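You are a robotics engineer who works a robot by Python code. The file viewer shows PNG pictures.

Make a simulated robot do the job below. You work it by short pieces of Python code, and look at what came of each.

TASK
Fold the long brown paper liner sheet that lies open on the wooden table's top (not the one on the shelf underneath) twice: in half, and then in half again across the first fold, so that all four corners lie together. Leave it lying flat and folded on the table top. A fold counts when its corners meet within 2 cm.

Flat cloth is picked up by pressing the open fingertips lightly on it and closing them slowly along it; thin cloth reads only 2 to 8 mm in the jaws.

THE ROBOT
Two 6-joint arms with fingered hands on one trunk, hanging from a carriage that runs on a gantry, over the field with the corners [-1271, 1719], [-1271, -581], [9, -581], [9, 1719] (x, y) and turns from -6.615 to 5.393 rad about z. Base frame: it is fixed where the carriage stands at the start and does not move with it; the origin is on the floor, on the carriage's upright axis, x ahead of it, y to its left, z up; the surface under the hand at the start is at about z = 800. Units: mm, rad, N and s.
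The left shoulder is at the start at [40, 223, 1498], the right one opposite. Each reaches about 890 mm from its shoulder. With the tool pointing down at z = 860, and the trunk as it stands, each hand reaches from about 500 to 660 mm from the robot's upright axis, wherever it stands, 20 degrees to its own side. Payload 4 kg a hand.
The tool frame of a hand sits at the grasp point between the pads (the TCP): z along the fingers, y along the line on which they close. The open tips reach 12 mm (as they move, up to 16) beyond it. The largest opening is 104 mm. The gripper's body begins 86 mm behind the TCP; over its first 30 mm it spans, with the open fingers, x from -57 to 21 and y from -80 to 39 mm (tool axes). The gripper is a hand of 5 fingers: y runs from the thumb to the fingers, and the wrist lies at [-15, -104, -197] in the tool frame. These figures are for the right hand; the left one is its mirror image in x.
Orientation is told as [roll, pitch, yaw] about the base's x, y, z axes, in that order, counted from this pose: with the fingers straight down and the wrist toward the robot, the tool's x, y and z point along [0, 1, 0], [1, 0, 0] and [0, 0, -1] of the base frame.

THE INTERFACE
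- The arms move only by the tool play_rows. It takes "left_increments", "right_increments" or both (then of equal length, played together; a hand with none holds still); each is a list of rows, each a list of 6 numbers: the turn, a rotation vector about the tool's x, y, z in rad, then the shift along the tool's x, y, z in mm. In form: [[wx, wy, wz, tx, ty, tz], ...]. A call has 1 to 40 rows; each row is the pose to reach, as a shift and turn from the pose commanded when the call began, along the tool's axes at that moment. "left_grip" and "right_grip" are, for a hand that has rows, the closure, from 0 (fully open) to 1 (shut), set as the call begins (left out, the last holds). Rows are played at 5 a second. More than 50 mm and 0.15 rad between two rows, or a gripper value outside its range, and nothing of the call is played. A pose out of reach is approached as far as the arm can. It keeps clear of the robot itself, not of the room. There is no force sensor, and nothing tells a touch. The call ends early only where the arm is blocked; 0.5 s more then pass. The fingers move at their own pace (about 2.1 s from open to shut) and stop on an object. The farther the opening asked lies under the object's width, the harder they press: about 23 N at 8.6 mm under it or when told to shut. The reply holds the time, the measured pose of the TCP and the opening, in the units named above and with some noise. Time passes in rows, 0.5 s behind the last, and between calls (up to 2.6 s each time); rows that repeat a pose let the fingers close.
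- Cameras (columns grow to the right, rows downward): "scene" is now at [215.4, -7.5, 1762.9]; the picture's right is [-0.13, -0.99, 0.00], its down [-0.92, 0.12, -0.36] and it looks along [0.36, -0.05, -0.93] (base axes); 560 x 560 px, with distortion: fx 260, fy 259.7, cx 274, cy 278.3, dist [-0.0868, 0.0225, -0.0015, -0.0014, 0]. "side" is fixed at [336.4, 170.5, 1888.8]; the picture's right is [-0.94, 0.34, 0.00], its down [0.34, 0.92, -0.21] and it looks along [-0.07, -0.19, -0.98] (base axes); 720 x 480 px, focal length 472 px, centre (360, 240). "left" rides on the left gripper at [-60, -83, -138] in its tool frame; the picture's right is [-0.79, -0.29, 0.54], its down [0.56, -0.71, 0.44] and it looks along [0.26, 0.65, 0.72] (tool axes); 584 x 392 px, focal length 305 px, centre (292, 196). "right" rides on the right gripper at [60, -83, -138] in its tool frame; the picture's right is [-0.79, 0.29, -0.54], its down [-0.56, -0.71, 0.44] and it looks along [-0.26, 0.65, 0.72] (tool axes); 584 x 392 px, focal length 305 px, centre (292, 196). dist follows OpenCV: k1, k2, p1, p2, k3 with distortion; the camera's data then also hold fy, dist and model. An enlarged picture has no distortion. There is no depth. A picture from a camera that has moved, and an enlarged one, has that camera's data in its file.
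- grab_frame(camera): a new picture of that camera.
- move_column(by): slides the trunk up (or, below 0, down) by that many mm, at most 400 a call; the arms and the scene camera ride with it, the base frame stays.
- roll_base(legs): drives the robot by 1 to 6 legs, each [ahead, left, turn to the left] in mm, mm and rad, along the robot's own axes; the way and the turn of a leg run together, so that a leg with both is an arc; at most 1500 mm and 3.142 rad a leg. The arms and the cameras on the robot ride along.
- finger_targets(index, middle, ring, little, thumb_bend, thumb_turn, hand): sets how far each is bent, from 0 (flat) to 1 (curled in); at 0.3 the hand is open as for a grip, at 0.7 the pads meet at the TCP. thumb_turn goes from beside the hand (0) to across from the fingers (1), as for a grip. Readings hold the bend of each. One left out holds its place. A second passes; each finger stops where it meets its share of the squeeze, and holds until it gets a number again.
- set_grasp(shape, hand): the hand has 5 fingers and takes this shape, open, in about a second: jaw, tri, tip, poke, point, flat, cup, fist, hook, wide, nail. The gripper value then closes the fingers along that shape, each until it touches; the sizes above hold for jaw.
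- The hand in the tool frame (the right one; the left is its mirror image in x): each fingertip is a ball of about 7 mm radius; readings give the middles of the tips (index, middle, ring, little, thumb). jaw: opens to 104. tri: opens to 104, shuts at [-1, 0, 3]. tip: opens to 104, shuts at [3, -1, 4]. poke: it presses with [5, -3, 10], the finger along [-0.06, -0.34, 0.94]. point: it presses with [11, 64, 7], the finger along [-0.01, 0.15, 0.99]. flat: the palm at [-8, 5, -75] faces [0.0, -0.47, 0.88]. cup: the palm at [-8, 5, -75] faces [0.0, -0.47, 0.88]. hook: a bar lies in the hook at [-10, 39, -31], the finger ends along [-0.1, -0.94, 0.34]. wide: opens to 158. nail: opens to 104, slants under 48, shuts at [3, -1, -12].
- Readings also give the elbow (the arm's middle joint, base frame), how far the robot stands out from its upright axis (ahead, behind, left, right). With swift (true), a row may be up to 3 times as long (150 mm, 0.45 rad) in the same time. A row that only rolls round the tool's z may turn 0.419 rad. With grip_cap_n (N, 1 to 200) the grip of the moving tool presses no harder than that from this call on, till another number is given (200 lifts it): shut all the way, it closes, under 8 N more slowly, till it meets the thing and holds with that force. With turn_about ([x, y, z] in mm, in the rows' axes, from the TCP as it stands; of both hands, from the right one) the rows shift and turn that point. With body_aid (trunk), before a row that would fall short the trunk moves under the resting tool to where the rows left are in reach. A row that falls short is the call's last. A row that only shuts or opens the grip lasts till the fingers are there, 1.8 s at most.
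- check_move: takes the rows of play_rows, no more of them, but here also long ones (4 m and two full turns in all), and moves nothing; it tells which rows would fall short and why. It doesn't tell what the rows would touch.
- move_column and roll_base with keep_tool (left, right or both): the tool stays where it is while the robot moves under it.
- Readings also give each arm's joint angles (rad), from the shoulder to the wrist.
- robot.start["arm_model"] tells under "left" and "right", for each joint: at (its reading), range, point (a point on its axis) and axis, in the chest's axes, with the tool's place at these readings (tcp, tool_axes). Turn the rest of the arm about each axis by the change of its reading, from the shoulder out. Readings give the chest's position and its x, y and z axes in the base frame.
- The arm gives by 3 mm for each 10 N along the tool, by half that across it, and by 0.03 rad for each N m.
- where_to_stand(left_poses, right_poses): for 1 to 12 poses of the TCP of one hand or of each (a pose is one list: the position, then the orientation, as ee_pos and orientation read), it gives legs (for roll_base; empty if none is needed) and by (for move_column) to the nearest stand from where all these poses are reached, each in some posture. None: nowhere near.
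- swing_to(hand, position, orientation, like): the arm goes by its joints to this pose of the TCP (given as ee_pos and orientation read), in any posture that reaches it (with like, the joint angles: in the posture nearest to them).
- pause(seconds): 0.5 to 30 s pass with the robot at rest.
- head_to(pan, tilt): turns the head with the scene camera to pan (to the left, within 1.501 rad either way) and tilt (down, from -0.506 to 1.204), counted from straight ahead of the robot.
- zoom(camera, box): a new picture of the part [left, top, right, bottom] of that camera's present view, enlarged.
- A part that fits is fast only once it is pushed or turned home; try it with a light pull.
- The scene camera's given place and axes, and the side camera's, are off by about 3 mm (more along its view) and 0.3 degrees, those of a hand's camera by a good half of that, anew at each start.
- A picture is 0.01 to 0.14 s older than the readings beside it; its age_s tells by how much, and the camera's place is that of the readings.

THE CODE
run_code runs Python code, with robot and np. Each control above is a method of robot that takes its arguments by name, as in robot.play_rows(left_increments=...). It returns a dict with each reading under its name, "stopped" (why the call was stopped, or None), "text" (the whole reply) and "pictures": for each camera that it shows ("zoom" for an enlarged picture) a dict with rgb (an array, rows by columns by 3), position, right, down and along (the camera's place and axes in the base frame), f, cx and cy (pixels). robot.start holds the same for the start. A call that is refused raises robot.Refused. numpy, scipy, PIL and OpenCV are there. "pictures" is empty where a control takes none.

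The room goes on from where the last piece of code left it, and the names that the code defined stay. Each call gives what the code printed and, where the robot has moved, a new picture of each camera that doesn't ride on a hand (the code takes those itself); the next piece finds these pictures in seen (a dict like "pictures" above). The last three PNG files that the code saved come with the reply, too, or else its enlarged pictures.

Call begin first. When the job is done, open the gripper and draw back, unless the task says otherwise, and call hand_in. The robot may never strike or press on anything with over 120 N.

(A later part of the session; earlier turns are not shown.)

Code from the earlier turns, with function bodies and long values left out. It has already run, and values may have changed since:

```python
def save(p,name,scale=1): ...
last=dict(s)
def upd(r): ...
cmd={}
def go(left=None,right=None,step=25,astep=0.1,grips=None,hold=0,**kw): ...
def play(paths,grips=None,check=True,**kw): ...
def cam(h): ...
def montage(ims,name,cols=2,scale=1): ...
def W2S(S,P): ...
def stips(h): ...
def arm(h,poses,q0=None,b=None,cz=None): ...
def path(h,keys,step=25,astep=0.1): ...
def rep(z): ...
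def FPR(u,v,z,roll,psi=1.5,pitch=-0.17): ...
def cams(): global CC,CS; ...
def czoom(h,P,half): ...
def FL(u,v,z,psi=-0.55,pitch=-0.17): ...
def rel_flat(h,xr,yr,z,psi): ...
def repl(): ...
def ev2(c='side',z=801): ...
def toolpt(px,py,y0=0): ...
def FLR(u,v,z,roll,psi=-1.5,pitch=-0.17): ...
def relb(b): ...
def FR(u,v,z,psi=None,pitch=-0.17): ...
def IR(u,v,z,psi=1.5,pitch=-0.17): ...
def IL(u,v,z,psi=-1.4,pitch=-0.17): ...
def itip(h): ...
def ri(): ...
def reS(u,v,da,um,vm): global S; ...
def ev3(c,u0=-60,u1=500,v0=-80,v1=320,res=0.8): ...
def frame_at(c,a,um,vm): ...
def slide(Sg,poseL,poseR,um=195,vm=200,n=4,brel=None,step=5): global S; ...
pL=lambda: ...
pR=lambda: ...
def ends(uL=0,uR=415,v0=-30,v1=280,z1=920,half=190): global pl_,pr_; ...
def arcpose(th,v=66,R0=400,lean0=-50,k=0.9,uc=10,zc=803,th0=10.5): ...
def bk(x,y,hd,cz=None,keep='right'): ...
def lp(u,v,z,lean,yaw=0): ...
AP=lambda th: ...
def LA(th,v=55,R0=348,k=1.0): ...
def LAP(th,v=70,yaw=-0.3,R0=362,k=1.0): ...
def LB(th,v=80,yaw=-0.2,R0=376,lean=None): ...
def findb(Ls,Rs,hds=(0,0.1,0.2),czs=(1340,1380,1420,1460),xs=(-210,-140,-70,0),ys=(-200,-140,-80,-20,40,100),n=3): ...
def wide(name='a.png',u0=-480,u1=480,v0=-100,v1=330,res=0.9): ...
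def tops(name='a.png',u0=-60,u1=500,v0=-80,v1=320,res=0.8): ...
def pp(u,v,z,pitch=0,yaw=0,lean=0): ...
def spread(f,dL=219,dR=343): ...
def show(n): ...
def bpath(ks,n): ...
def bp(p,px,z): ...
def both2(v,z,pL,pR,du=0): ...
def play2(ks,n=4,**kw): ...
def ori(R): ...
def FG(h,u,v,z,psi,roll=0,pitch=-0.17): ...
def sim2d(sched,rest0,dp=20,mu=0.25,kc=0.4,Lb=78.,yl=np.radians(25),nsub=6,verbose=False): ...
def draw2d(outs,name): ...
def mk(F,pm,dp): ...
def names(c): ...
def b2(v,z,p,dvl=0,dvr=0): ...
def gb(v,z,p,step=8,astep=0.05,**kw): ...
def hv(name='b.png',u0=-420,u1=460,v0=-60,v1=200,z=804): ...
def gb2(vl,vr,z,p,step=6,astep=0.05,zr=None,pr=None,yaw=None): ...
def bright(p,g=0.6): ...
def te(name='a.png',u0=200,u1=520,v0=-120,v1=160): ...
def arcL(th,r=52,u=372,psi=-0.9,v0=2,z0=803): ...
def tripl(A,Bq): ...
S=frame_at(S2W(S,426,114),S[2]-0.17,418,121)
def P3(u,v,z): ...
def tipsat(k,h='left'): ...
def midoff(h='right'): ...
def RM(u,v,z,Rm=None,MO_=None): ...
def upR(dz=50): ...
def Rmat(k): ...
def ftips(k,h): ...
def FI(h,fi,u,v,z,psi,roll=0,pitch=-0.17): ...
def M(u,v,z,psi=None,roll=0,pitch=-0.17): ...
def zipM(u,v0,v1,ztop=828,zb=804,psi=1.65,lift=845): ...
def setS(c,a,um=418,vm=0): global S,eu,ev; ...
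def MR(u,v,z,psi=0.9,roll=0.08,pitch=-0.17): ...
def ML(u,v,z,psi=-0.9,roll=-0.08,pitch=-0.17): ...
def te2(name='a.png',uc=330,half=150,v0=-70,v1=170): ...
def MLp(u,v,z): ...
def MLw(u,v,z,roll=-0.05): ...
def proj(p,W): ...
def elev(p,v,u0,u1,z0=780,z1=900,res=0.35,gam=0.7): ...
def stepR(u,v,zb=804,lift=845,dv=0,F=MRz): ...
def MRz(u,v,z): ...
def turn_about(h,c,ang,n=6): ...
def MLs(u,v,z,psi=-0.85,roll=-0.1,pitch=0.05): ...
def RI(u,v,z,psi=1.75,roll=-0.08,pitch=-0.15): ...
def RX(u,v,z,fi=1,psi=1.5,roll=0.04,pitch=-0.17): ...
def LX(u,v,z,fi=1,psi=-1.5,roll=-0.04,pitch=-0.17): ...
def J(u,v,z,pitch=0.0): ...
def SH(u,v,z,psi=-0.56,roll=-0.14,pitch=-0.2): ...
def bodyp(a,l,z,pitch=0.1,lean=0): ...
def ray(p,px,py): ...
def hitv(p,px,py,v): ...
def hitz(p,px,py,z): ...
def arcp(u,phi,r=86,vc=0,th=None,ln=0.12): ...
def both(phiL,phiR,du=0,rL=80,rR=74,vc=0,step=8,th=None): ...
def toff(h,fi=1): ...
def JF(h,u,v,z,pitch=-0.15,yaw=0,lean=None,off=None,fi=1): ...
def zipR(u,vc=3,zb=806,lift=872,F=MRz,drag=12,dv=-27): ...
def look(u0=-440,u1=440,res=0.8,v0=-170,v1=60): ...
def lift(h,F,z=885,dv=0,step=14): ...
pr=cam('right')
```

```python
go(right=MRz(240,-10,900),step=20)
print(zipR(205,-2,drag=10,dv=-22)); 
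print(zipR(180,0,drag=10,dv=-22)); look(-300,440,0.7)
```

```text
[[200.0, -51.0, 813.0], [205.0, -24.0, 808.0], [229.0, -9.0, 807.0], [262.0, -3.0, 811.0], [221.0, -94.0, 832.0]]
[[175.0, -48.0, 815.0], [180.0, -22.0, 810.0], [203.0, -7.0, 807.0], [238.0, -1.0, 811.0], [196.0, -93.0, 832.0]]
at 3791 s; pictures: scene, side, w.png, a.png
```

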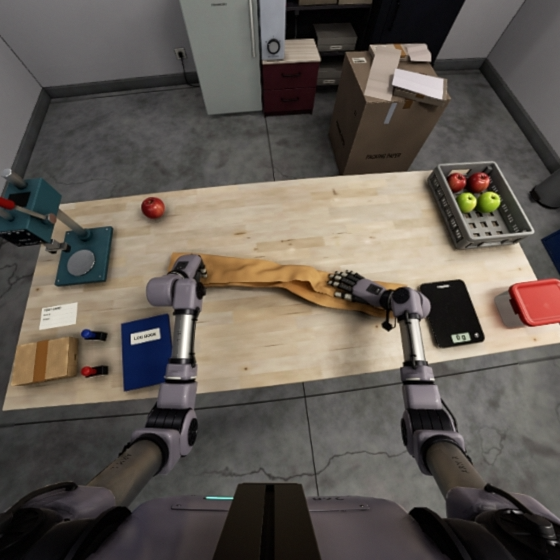

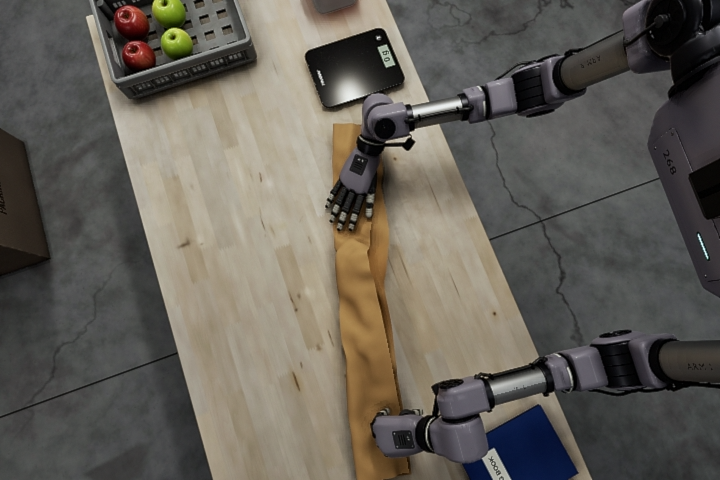

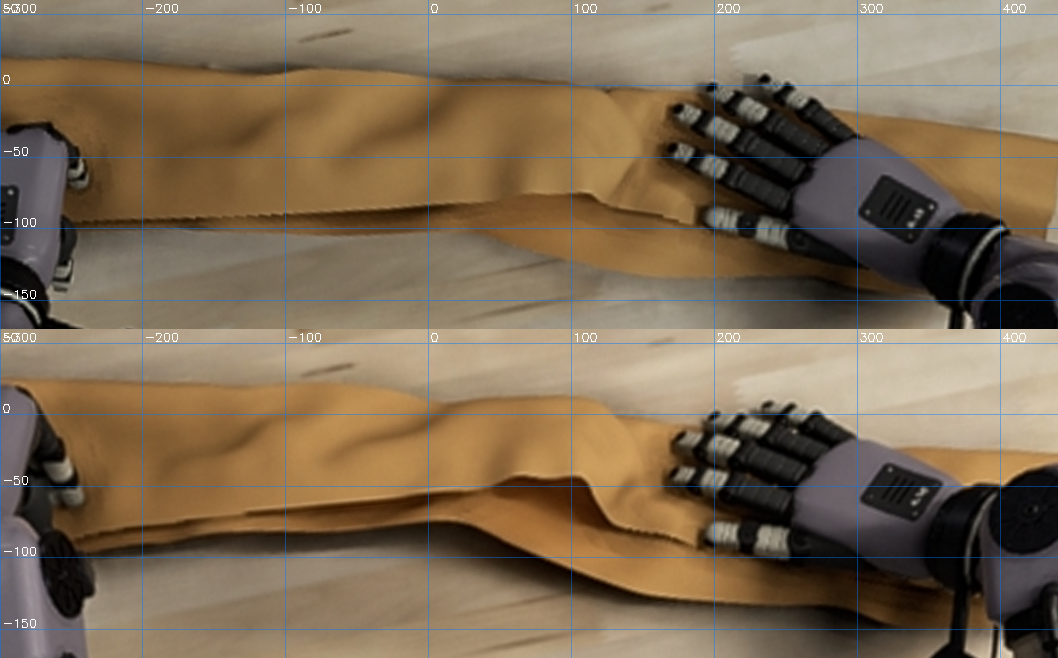

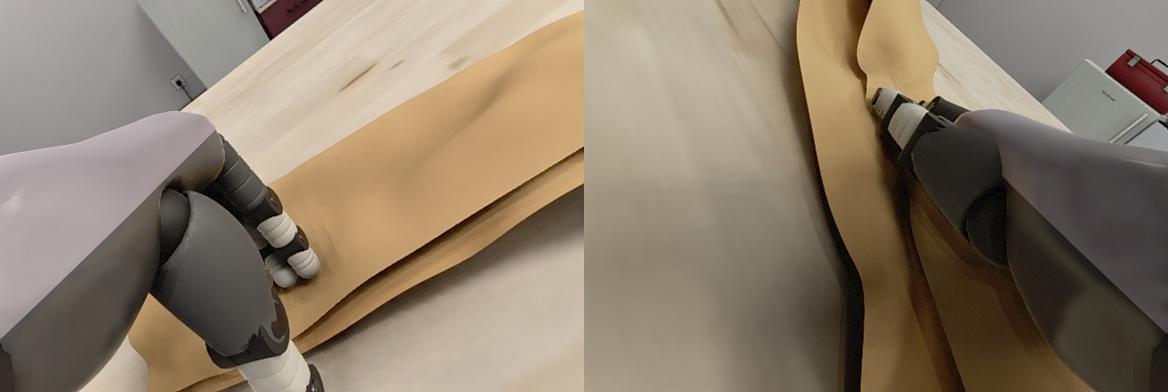

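```python
lift('right',MRz,890,-10)
go(right=MRz(300,40,960),step=20)
look()
```

```text
at 3795 s; pictures: scene, side, w.png, a.png
```

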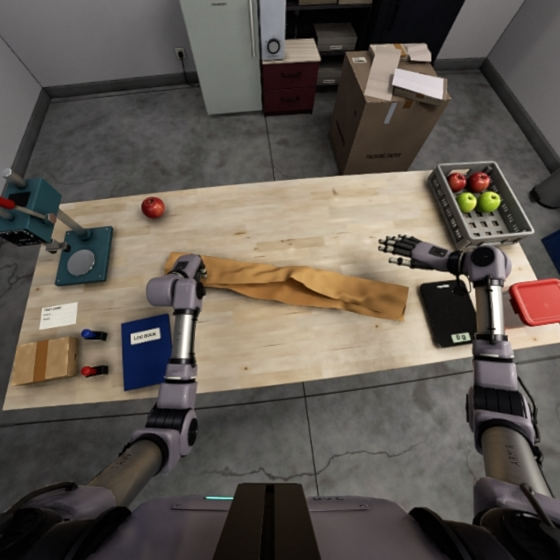

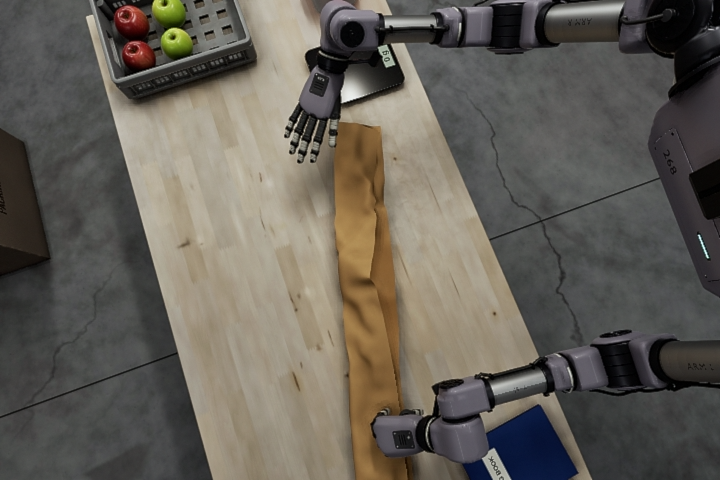

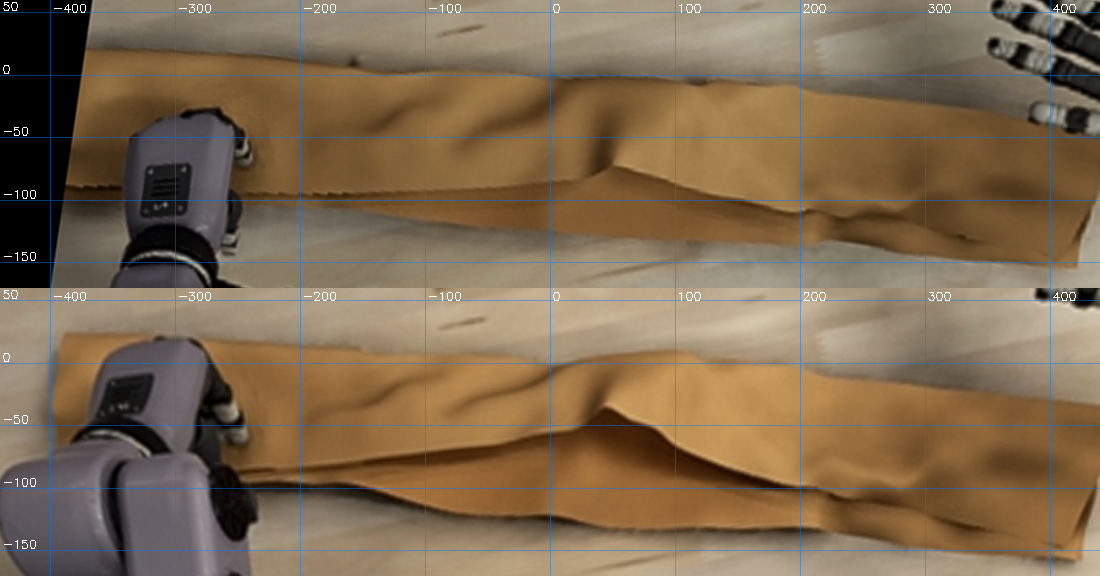

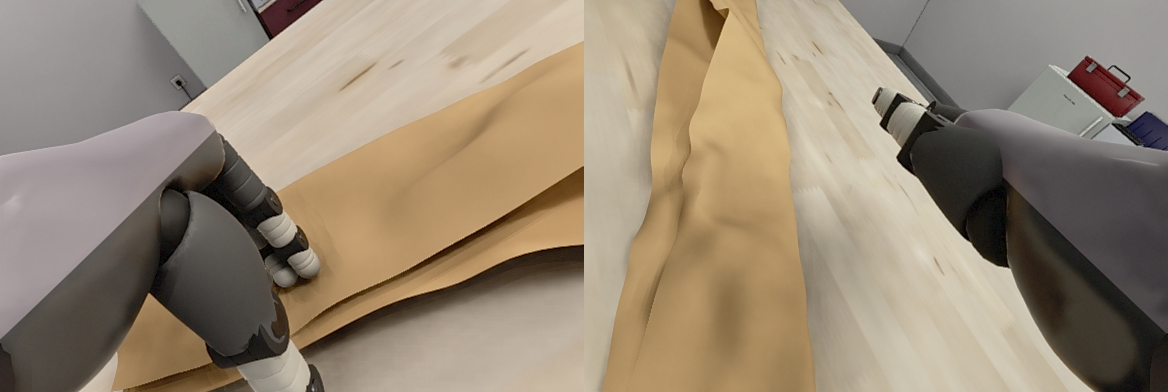

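```python
def MR2(u,v,z,psi=1.15,roll=0.12): return FI('right',1,u,v,z,psi,roll,-0.17)
print(ftips(MR2(0,0,807),'right').round(0))
oL=toff('left'); print(oL, stips('left'))
for F in (MRz,MR2):
  for ln in (-0.12,-0.3):
    print(F.__name__,ln)
    Rs=[F(u,-14,806) for u in (-90,-170)]
    findb([JF('left',-253,-63,812,-0.1,0.075,ln,off=oL)],Rs,hds=(-0.2,-0.1,0,0.15),czs=(1360,1400),xs=(-260,-200,-140,-80),ys=(100,140,180,220,260),n=2)
```

```text
[[  0. -26. 812.]
 [  0.   0. 807.]
 [ 19.  18. 807.]
 [ 52.  31. 812.]
 [ 30. -65. 831.]]
[ 9.9 -3.   2.3] [[-237.0, -65.0, 831.0], [-252.0, -63.0, 827.0], [-268.0, -60.0, 826.0], [-287.0, -63.0, 837.0], [-249.0, -132.0, 828.0]]
MRz -0.12
(-0.1, -0.1, 1400, -260, 260, [0.0, 0.3, 0.18, -0.22, 1.09, 1086.98, -0.64], [0.0, 0.2, 0.19, -0.22, 0.78, 1093.9, -0.81])
(-0.11, 0, 1400, -260, 220, [0.0, 0.31, 0.17, -0.23, 1.03, 1094.54, -0.65], [0.0, 0.25, 0.19, -0.22, 0.9, 1079.83, -0.78])
MRz -0.3
(-0.08, 0.15, 1400, -260, 180, [0.0, 0.25, 0.2, -0.2, 0.85, 1116.74, -0.7], [0.0, 0.3, 0.22, -0.18, 1.05, 1066.58, -0.75])
(-0.1, -0.1, 1400, -260, 260, [0.0, 0.34, 0.25, -0.15, 1.14, 1082.97, -0.69], [0.0, 0.2, 0.19, -0.22, 0.78, 1093.9, -0.81])
MR2 -0.12
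(-0.08, 0.15, 1400, -260, 140, [0.0, 0.3, 0.2, -0.2, 0.89, 1111.53, -0.66], [0.0, 0.21, 0.23, -0.17, 0.82, 1081.46, -0.8])
(-0.09, 0, 1400, -260, 180, [0.0, 0.34, 0.25, -0.15, 1.08, 1088.75, -0.68], [0.0, 0.1, 0.19, -0.21, 0.56, 1103.22, -0.79])
MR2 -0.3
(-0.03, 0, 1400, -260, 220, [0.0, 0.32, 0.25, -0.15, 1.06, 1092.15, -0.71], [0.0, 0.14, 0.25, -0.15, 0.65, 1102.14, -0.86])
(-0.05, 0, 1360, -260, 220, [0.0, 0.39, 0.23, -0.17, 1.23, 1048.32, -0.84], [0.0, 0.27, 0.23, -0.17, 0.96, 1049.65, -1.02])
at 3795 s; pictures: none, as the robot has not moved
```

```python
YL=0.075
go(left=JF('left',-253,-63,823,0.35,YL,-0.12,off=oL),step=3,astep=0.07,hold=1)
print(stips('left'))
upd(robot.finger_targets(thumb_bend=0.55,hand='left')); print(stips('left'))
go(left=JF('left',-253,-63,821,-0.3,YL,-0.12,off=oL),step=3,astep=0.07,hold=1)
print(stips('left'), last['left_bend'])
look(-440,100,0.55)
```

```text
[[-238.0, -62.0, 829.0], [-253.0, -62.0, 824.0], [-269.0, -60.0, 822.0], [-288.0, -58.0, 831.0], [-250.0, -124.0, 855.0]]
[[-238.0, -62.0, 829.0], [-253.0, -62.0, 823.0], [-269.0, -60.0, 822.0], [-288.0, -58.0, 831.0], [-246.0, -94.0, 835.0]]
[[-237.0, -67.0, 824.0], [-253.0, -64.0, 820.0], [-269.0, -62.0, 821.0], [-288.0, -66.0, 831.0], [-245.0, -88.0, 812.0]] [0.73, 0.73, 0.72, 0.72, 0.57, 1.0]
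at 3801 s; pictures: scene, side, w.png, a.png
```

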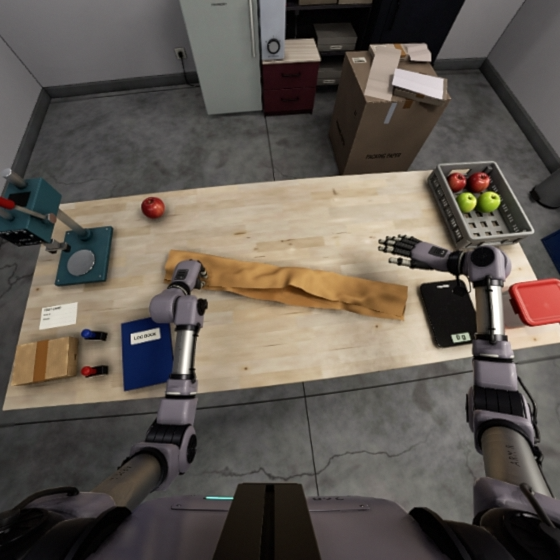

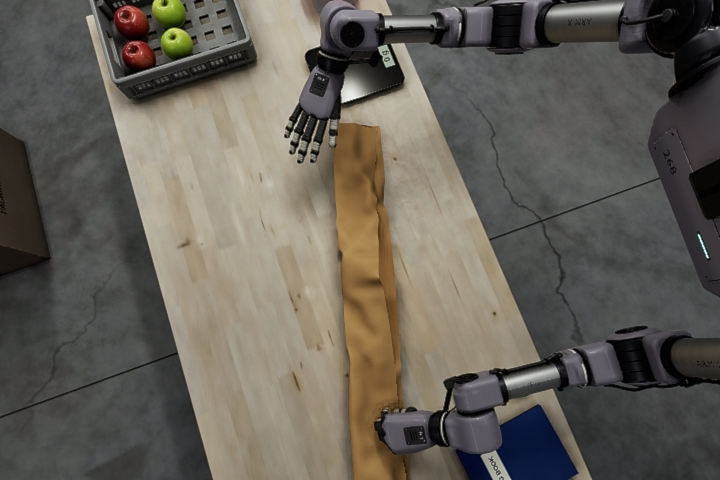

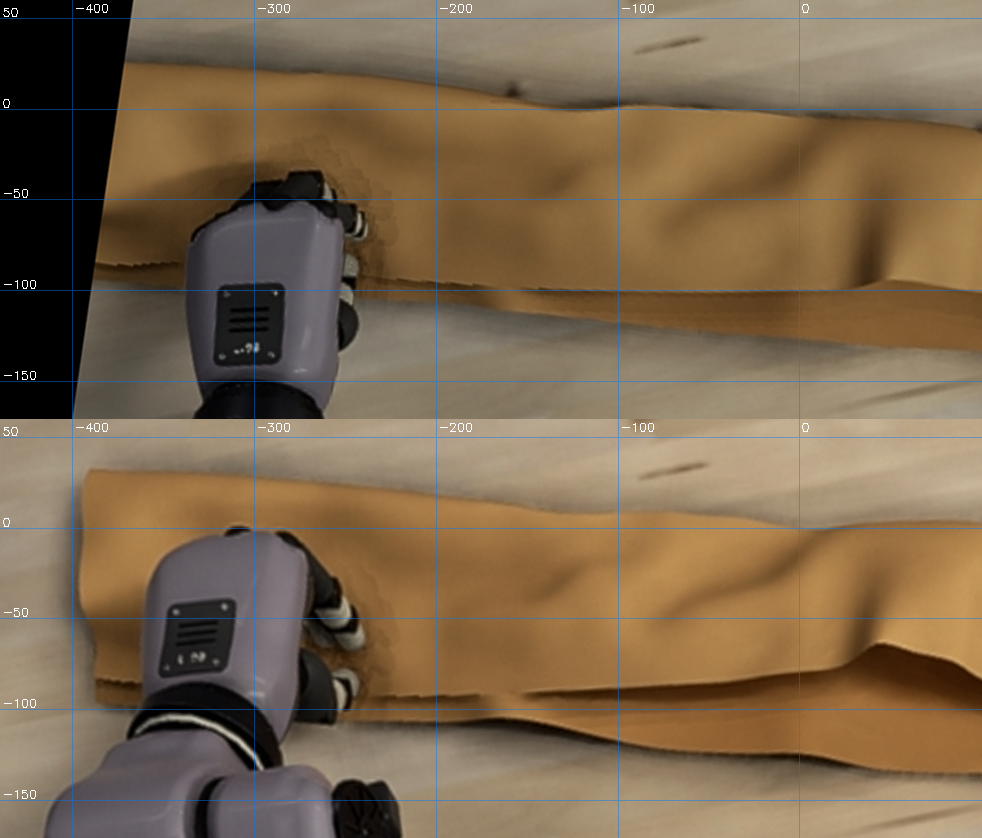

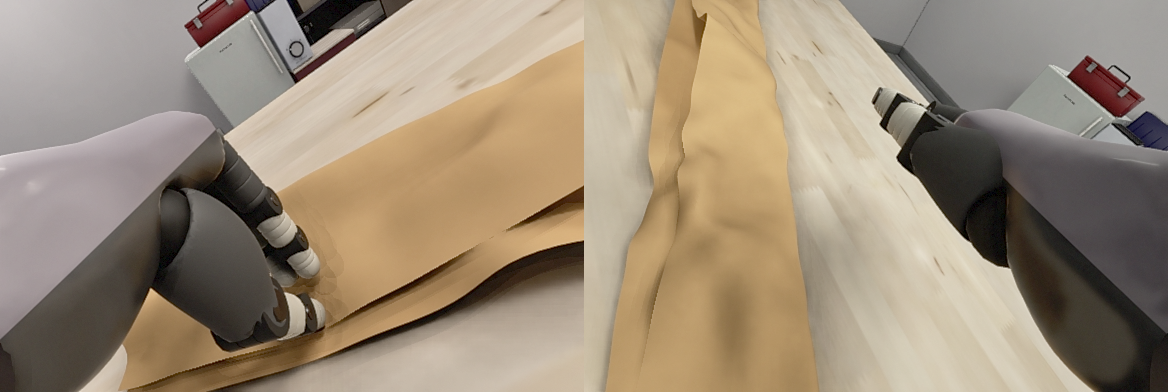

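```python
oT=toff('left',4); t=stips('left')[4]; print(oT,t)
go(left=JF('left',t[0],t[1],811,-0.4,YL,-0.12,off=oT),step=2,astep=0.05,hold=1)
upd(robot.finger_targets(index=0.24,middle=0.24,ring=0.24,little=0.24,hand='left')); print(stips('left'))
upd(robot.pause(seconds=0.6)); print(stips('left'),last['left_fingertips'])
look(-440,100,0.55)
```

```text
[  4.2 -28.9   3.9] [-245.0, -88.0, 812.0]
[[-237.0, -57.0, 824.0], [-254.0, -48.0, 821.0], [-271.0, -47.0, 823.0], [-290.0, -53.0, 833.0], [-246.0, -87.0, 811.0]]
[[-237.0, -56.0, 823.0], [-253.0, -41.0, 823.0], [-272.0, -36.0, 825.0], [-294.0, -44.0, 838.0], [-244.0, -86.0, 811.0]] [[-5.9, 4.1, 5.1], [9.9, 19.0, 8.6], [27.6, 25.3, 7.3], [48.9, 25.2, -9.1], [3.6, -28.0, 2.9]]
at 3804 s; pictures: scene, side, w.png, a.png
```

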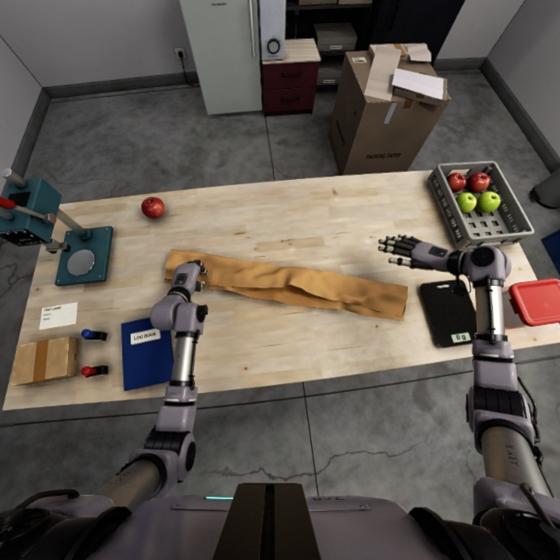

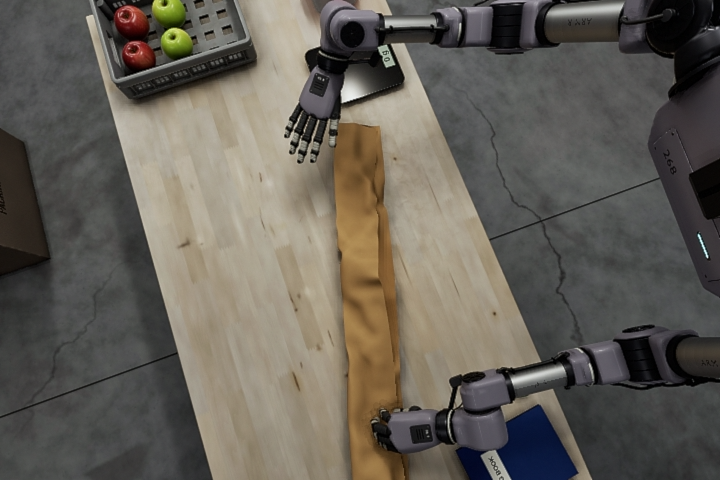

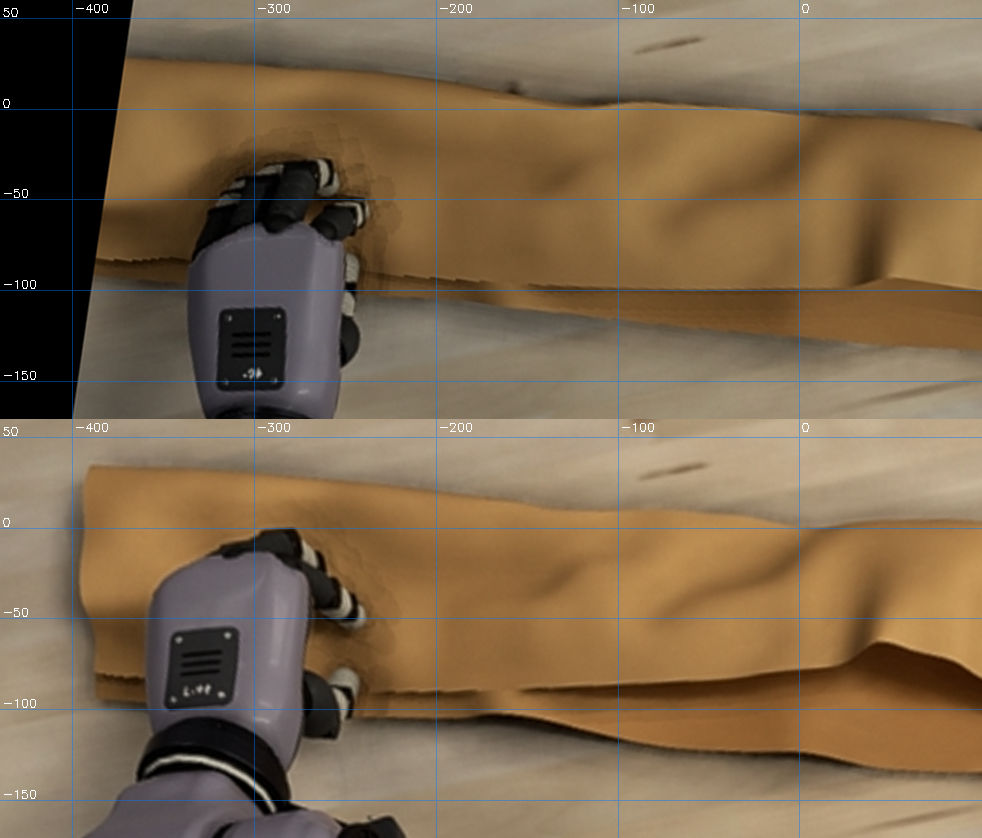

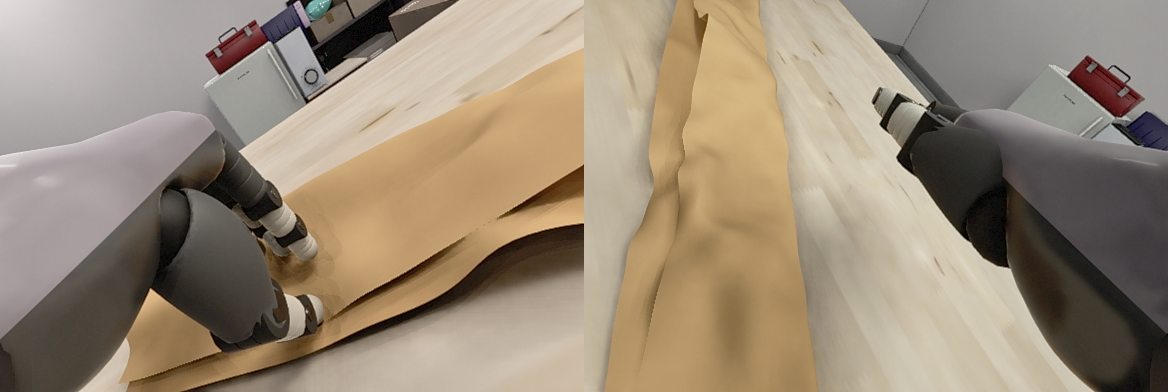

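```python
print(last['left_bend'])
play({'left':[cmd['left']]*2},check=False,grip_cap_n=200); print(stips('left'),last['left_bend'])
upd(robot.finger_targets(index=0.24,middle=0.24,ring=0.24,little=0.24,hand='left')); print(stips('left'),last['left_bend'])
upd(robot.pause(seconds=0.6)); print(stips('left'),last['left_fingertips'],last['left_bend'])
look(-440,100,0.55)
```

```text
[0.69, 0.57, 0.52, 0.55, 0.57, 1.0]
[[-236.0, -24.0, 834.0], [-255.0, -15.0, 835.0], [-276.0, -13.0, 839.0], [-298.0, -30.0, 846.0], [-246.0, -86.0, 811.0]] [0.42, 0.37, 0.35, 0.44, 0.51, 1.0]
[[-237.0, -6.0, 848.0], [-258.0, 2.0, 848.0], [-279.0, -2.0, 851.0], [-304.0, -17.0, 860.0], [-245.0, -85.0, 812.0]] [0.28, 0.24, 0.24, 0.26, 0.57, 1.0]
[[-236.0, -0.0, 852.0], [-258.0, 2.0, 848.0], [-279.0, -2.0, 851.0], [-304.0, -18.0, 860.0], [-245.0, -86.0, 811.0]] [[-12.1, 66.4, 0.6], [10.2, 68.8, 2.6], [31.2, 67.3, -3.4], [54.9, 58.4, -20.3], [4.4, -27.3, 3.1]] [0.24, 0.24, 0.24, 0.26, 0.49, 1.0]
at 3807 s; pictures: scene, side, w.png, a.png
```

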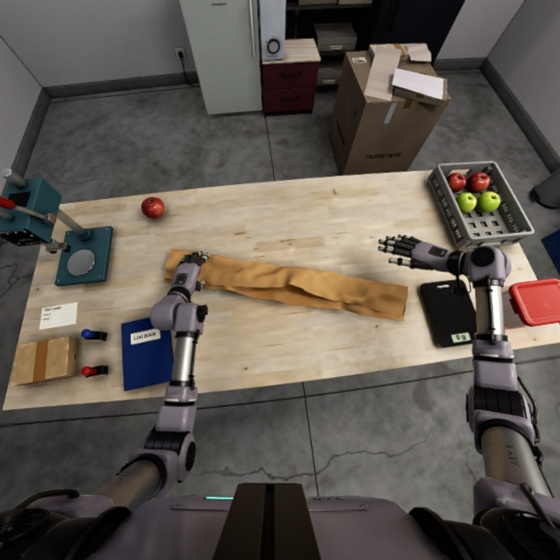

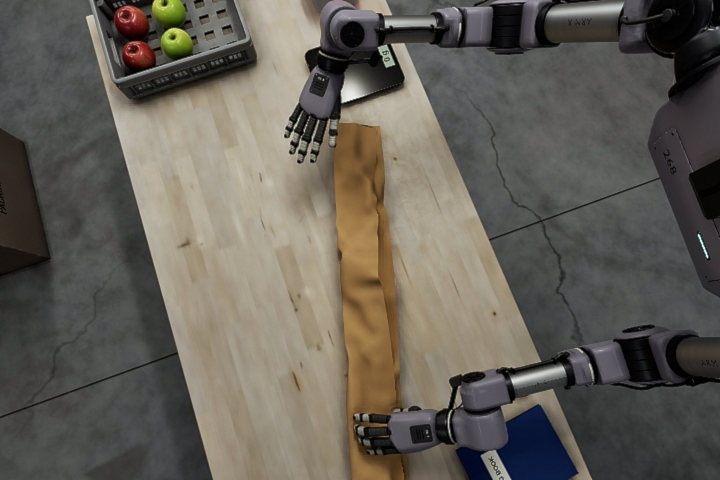

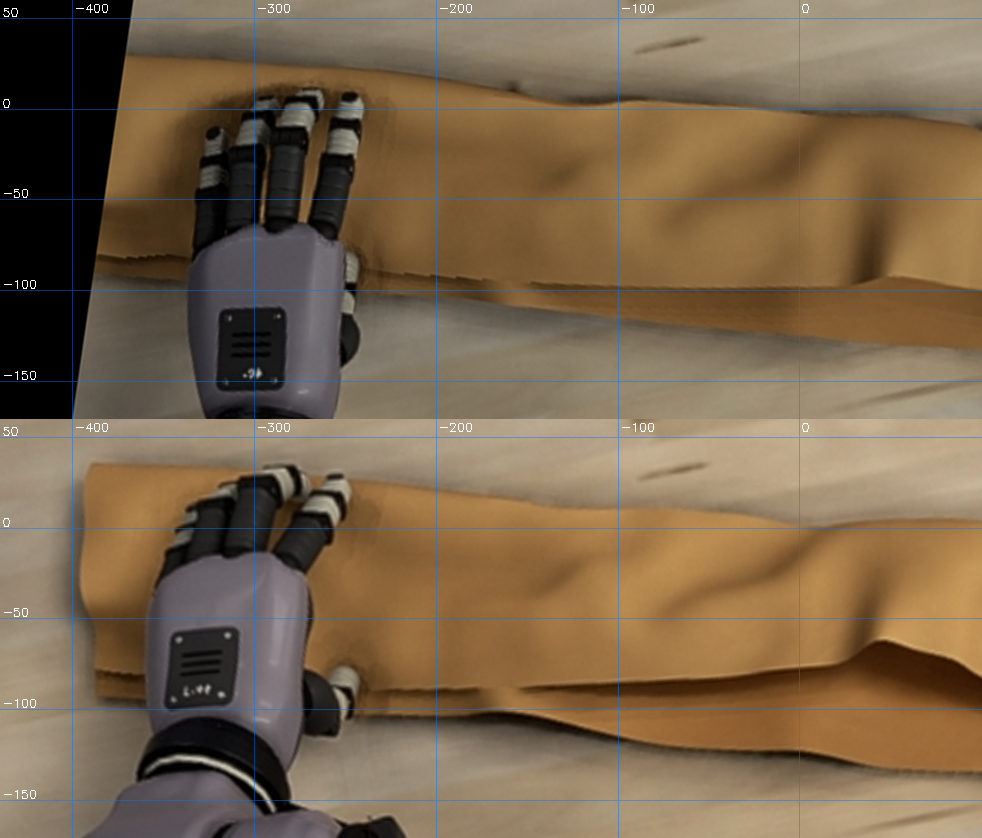

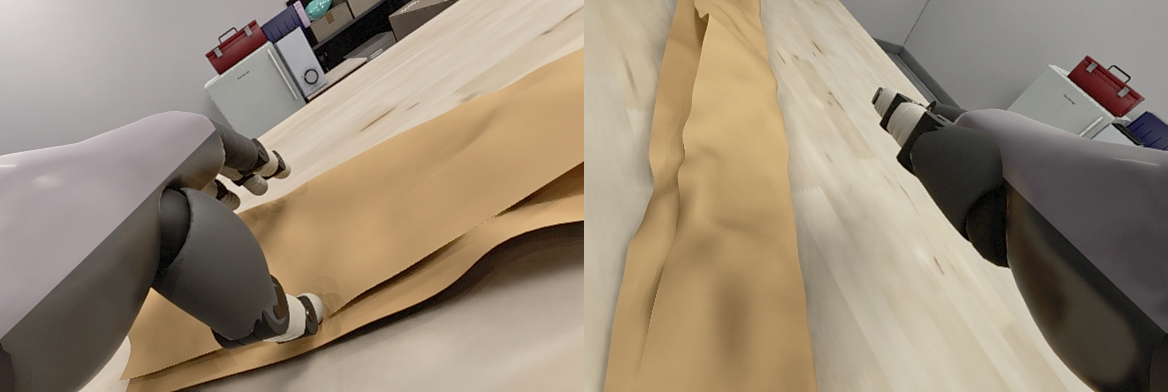

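```python
oT=toff('left',4)
go(left=JF('left',-245,-85,811,-0.12,YL,-0.12,off=oT),step=2,astep=0.04,hold=1); print(stips('left'))
go(left=JF('left',-245,-88,812,-0.02,YL,-0.12,off=oT),step=1,astep=0.03,hold=1); print(stips('left'))
go(left=JF('left',-245,-90,812,0.07,YL,-0.12,off=oT),step=1,astep=0.03,hold=2); print(stips('left'))
look(-440,100,0.55)
```

```text
[[-235.0, 8.0, 827.0], [-256.0, 9.0, 823.0], [-278.0, 6.0, 827.0], [-303.0, -7.0, 839.0], [-243.0, -84.0, 812.0]]
[[-235.0, 8.0, 819.0], [-257.0, 9.0, 814.0], [-280.0, 5.0, 818.0], [-303.0, -6.0, 832.0], [-243.0, -86.0, 812.0]]
[[-235.0, 7.0, 815.0], [-258.0, 8.0, 808.0], [-280.0, 4.0, 811.0], [-304.0, -6.0, 825.0], [-244.0, -87.0, 814.0]]
at 3812 s; pictures: scene, side, w.png, a.png
```

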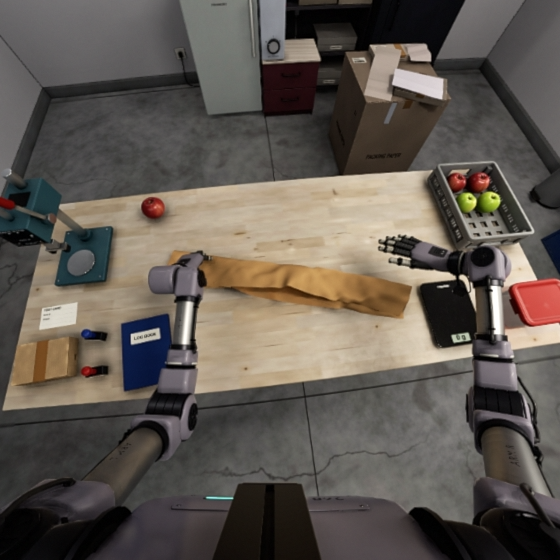

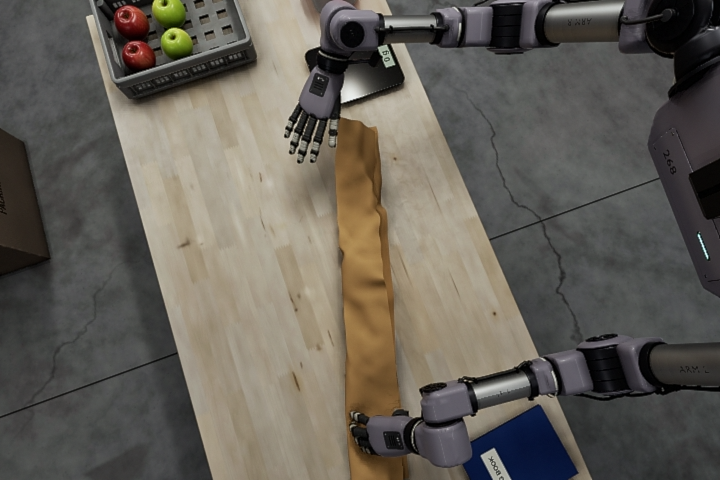

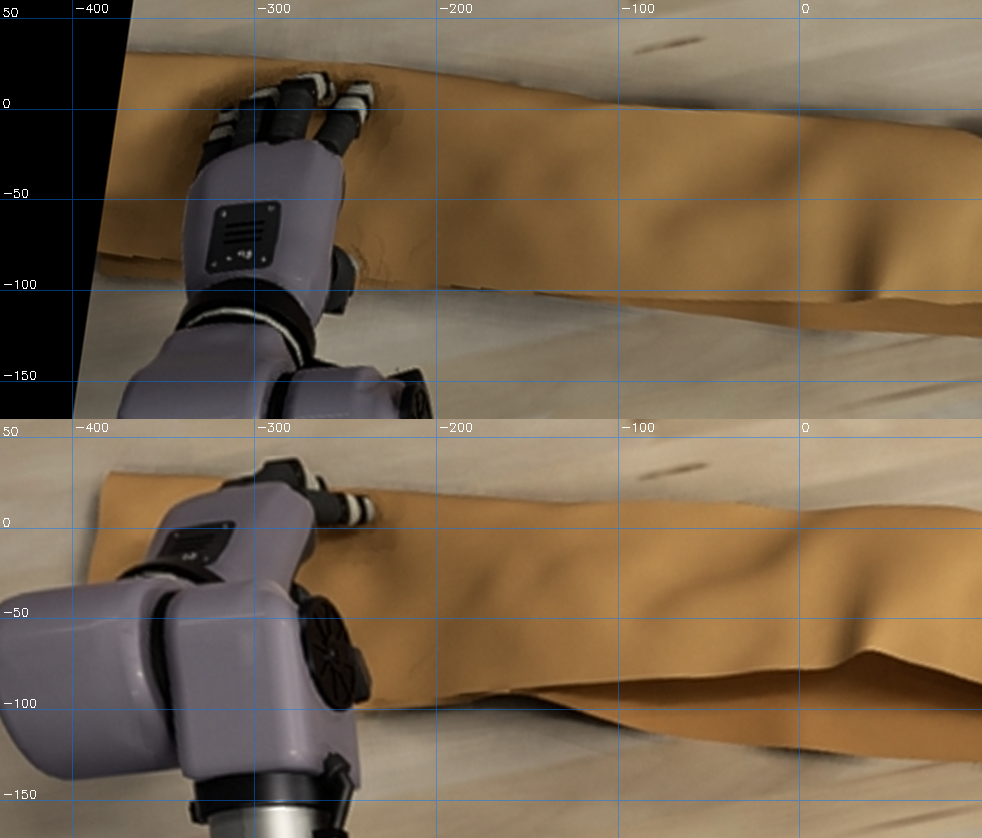

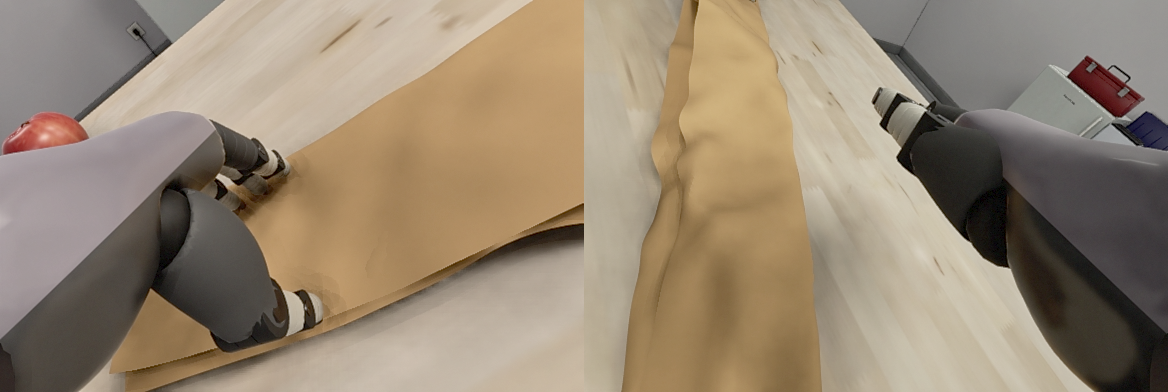

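```python
oM=toff('left',1); t=stips('left')[1]
go(left=JF('left',t[0],t[1],805,0.09,YL,-0.12,off=oM),step=2,astep=0.04,hold=1); print(stips('left'))
go(left=JF('left',t[0],t[1],805,0.09,YL,0.1,off=oM),step=2,astep=0.05,hold=1); print(stips('left'))
go(left=JF('left',t[0],t[1],805,0.09,YL,-0.25,off=oM),step=2,astep=0.05,hold=1); print(stips('left'))
go(left=JF('left',t[0],t[1],812,0.02,YL,-0.2,off=oM),step=2,astep=0.05,hold=1); print(stips('left'))
Ls=[cmd['left'],JF('left',-380,15,806,0.05,-0.05,-0.1,off=oM)]
findb(Ls,[MRz(-90,-70,815),MRz(-130,-20,806)],hds=(-0.2,-0.1,0,0.15),czs=(1360,1400),xs=(-260,-200,-140,-80),ys=(140,180,220,260,300),n=5)
look(-440,100,0.55)
```

```text
[[-236.0, 8.0, 813.0], [-257.0, 9.0, 807.0], [-279.0, 6.0, 811.0], [-304.0, -4.0, 826.0], [-244.0, -85.0, 815.0]]
[[-234.0, 7.0, 808.0], [-256.0, 10.0, 807.0], [-277.0, 5.0, 814.0], [-298.0, -3.0, 834.0], [-244.0, -86.0, 813.0]]
[[-236.0, 7.0, 817.0], [-257.0, 8.0, 809.0], [-280.0, 6.0, 809.0], [-305.0, -6.0, 820.0], [-243.0, -86.0, 817.0]]
[[-236.0, 7.0, 820.0], [-258.0, 8.0, 812.0], [-280.0, 6.0, 814.0], [-305.0, -6.0, 826.0], [-244.0, -86.0, 814.0]]
(-0.06, -0.2, 1400, -260, 300, [0.0, 0.35, 0.22, -0.18, 1.06, 1084.93, -0.79], [0.0, 0.16, 0.24, -0.16, 0.71, 1077.33, -0.89])
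(-0.07, -0.1, 1400, -260, 260, [0.0, 0.29, 0.21, -0.19, 0.93, 1093.34, -0.8], [0.0, 0.24, 0.25, -0.16, 0.91, 1067.93, -0.89])
(-0.08, -0.2, 1360, -260, 300, [0.0, 0.41, 0.21, -0.2, 1.23, 1042.43, -0.93], [0.0, 0.28, 0.22, -0.18, 1.0, 1033.21, -1.04])
(-0.08, 0, 1400, -260, 220, [0.0, 0.2, 0.2, -0.2, 0.73, 1103.35, -0.79], [0.0, 0.29, 0.25, -0.15, 1.03, 1062.7, -0.86])
(-0.09, -0.1, 1360, -260, 260, [0.0, 0.37, 0.19, -0.21, 1.12, 1050.69, -0.94], [0.0, 0.33, 0.22, -0.18, 1.13, 1025.73, -1.01])
at 3819 s; pictures: scene, side, w.png, a.png
```

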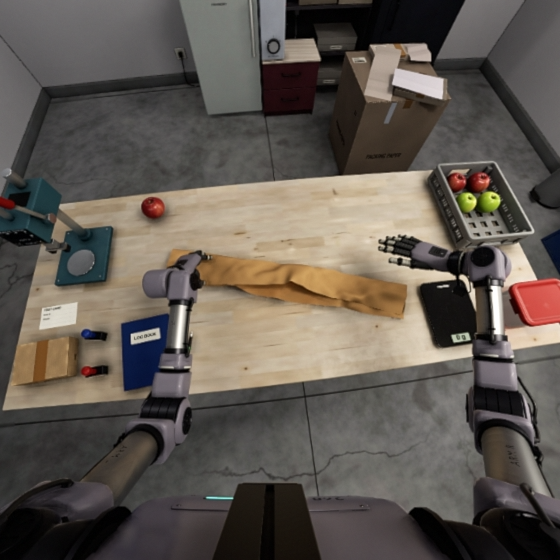

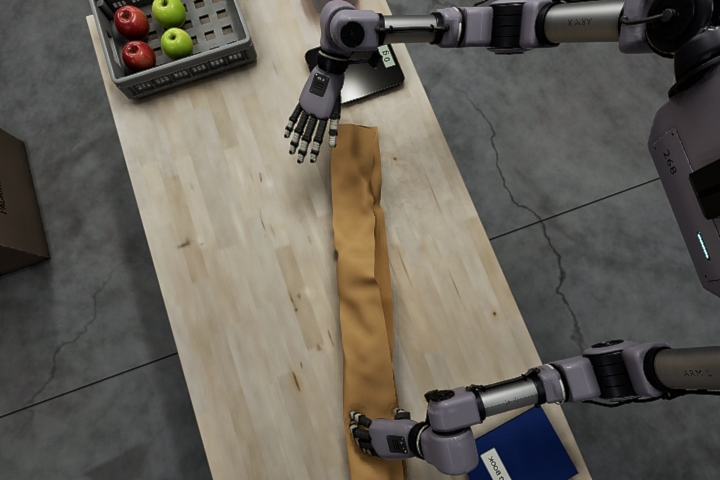

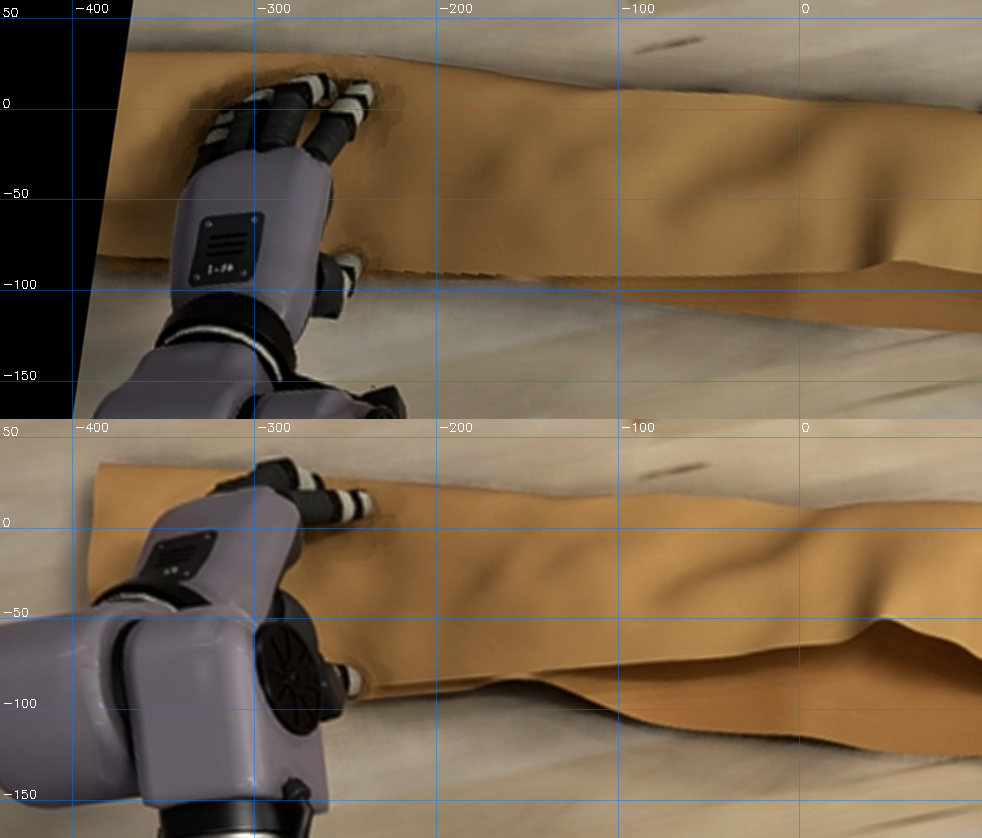

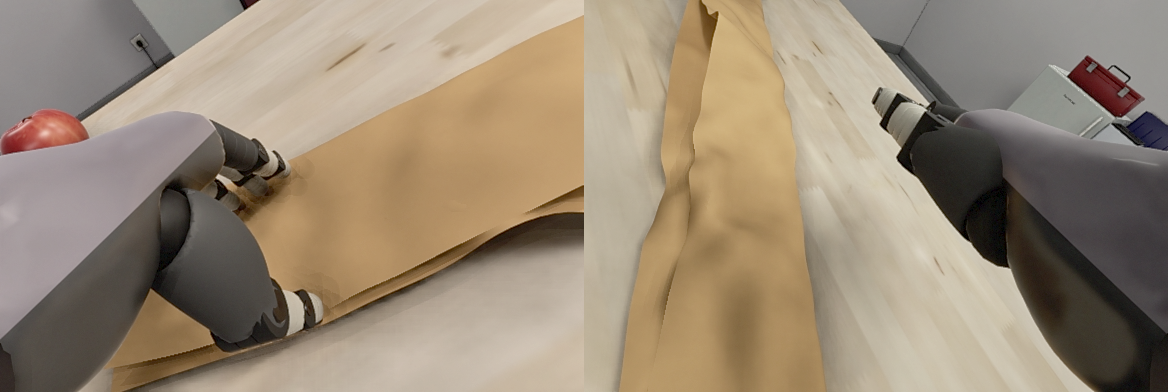

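```python
bk(-255,250,-0.1,1400,keep='left')
print(stips('left'))
Rs=[MRz(-60,-50,880),MRz(-60,-60,818)]
print(arm('right',Rs).round(2), arm('left',[cmd['left']]).round(2))
go(right=MRz(-55,-45,900),step=25)
play({'right':path('right',[MRz(-55,-50,850),MRz(-55,-58,818)],step=6)})
print(stips('right'))
look(-440,200,0.6)
```

```text
col None 1399.3 [-241.4  -60.3  818.1] [283.9 -75.4 963.4]
[-260.6, 249.2, -0.095] None [283.9 -75.4 963.4] [-241.4  -60.3  818.1]
[[-234.0, 6.0, 820.0], [-256.0, 8.0, 812.0], [-278.0, 5.0, 814.0], [-304.0, -6.0, 826.0], [-243.0, -87.0, 815.0]]
[[ 0.    0.42  0.32  0.16 -0.08  0.    1.48  0.63 -1.19 -0.89]
 [ 0.    0.35  0.34  0.18 -0.07  0.    1.27  0.7  -1.04 -1.02]] [[ 0.    0.37  0.23  0.35 -0.18  0.    1.08  0.02 -0.8   0.03]]
[[-64.0, -85.0, 826.0], [-58.0, -59.0, 819.0], [-36.0, -45.0, 819.0], [-2.0, -38.0, 824.0], [-42.0, -130.0, 845.0]]
at 3833 s; pictures: scene, side, w.png, a.png
```

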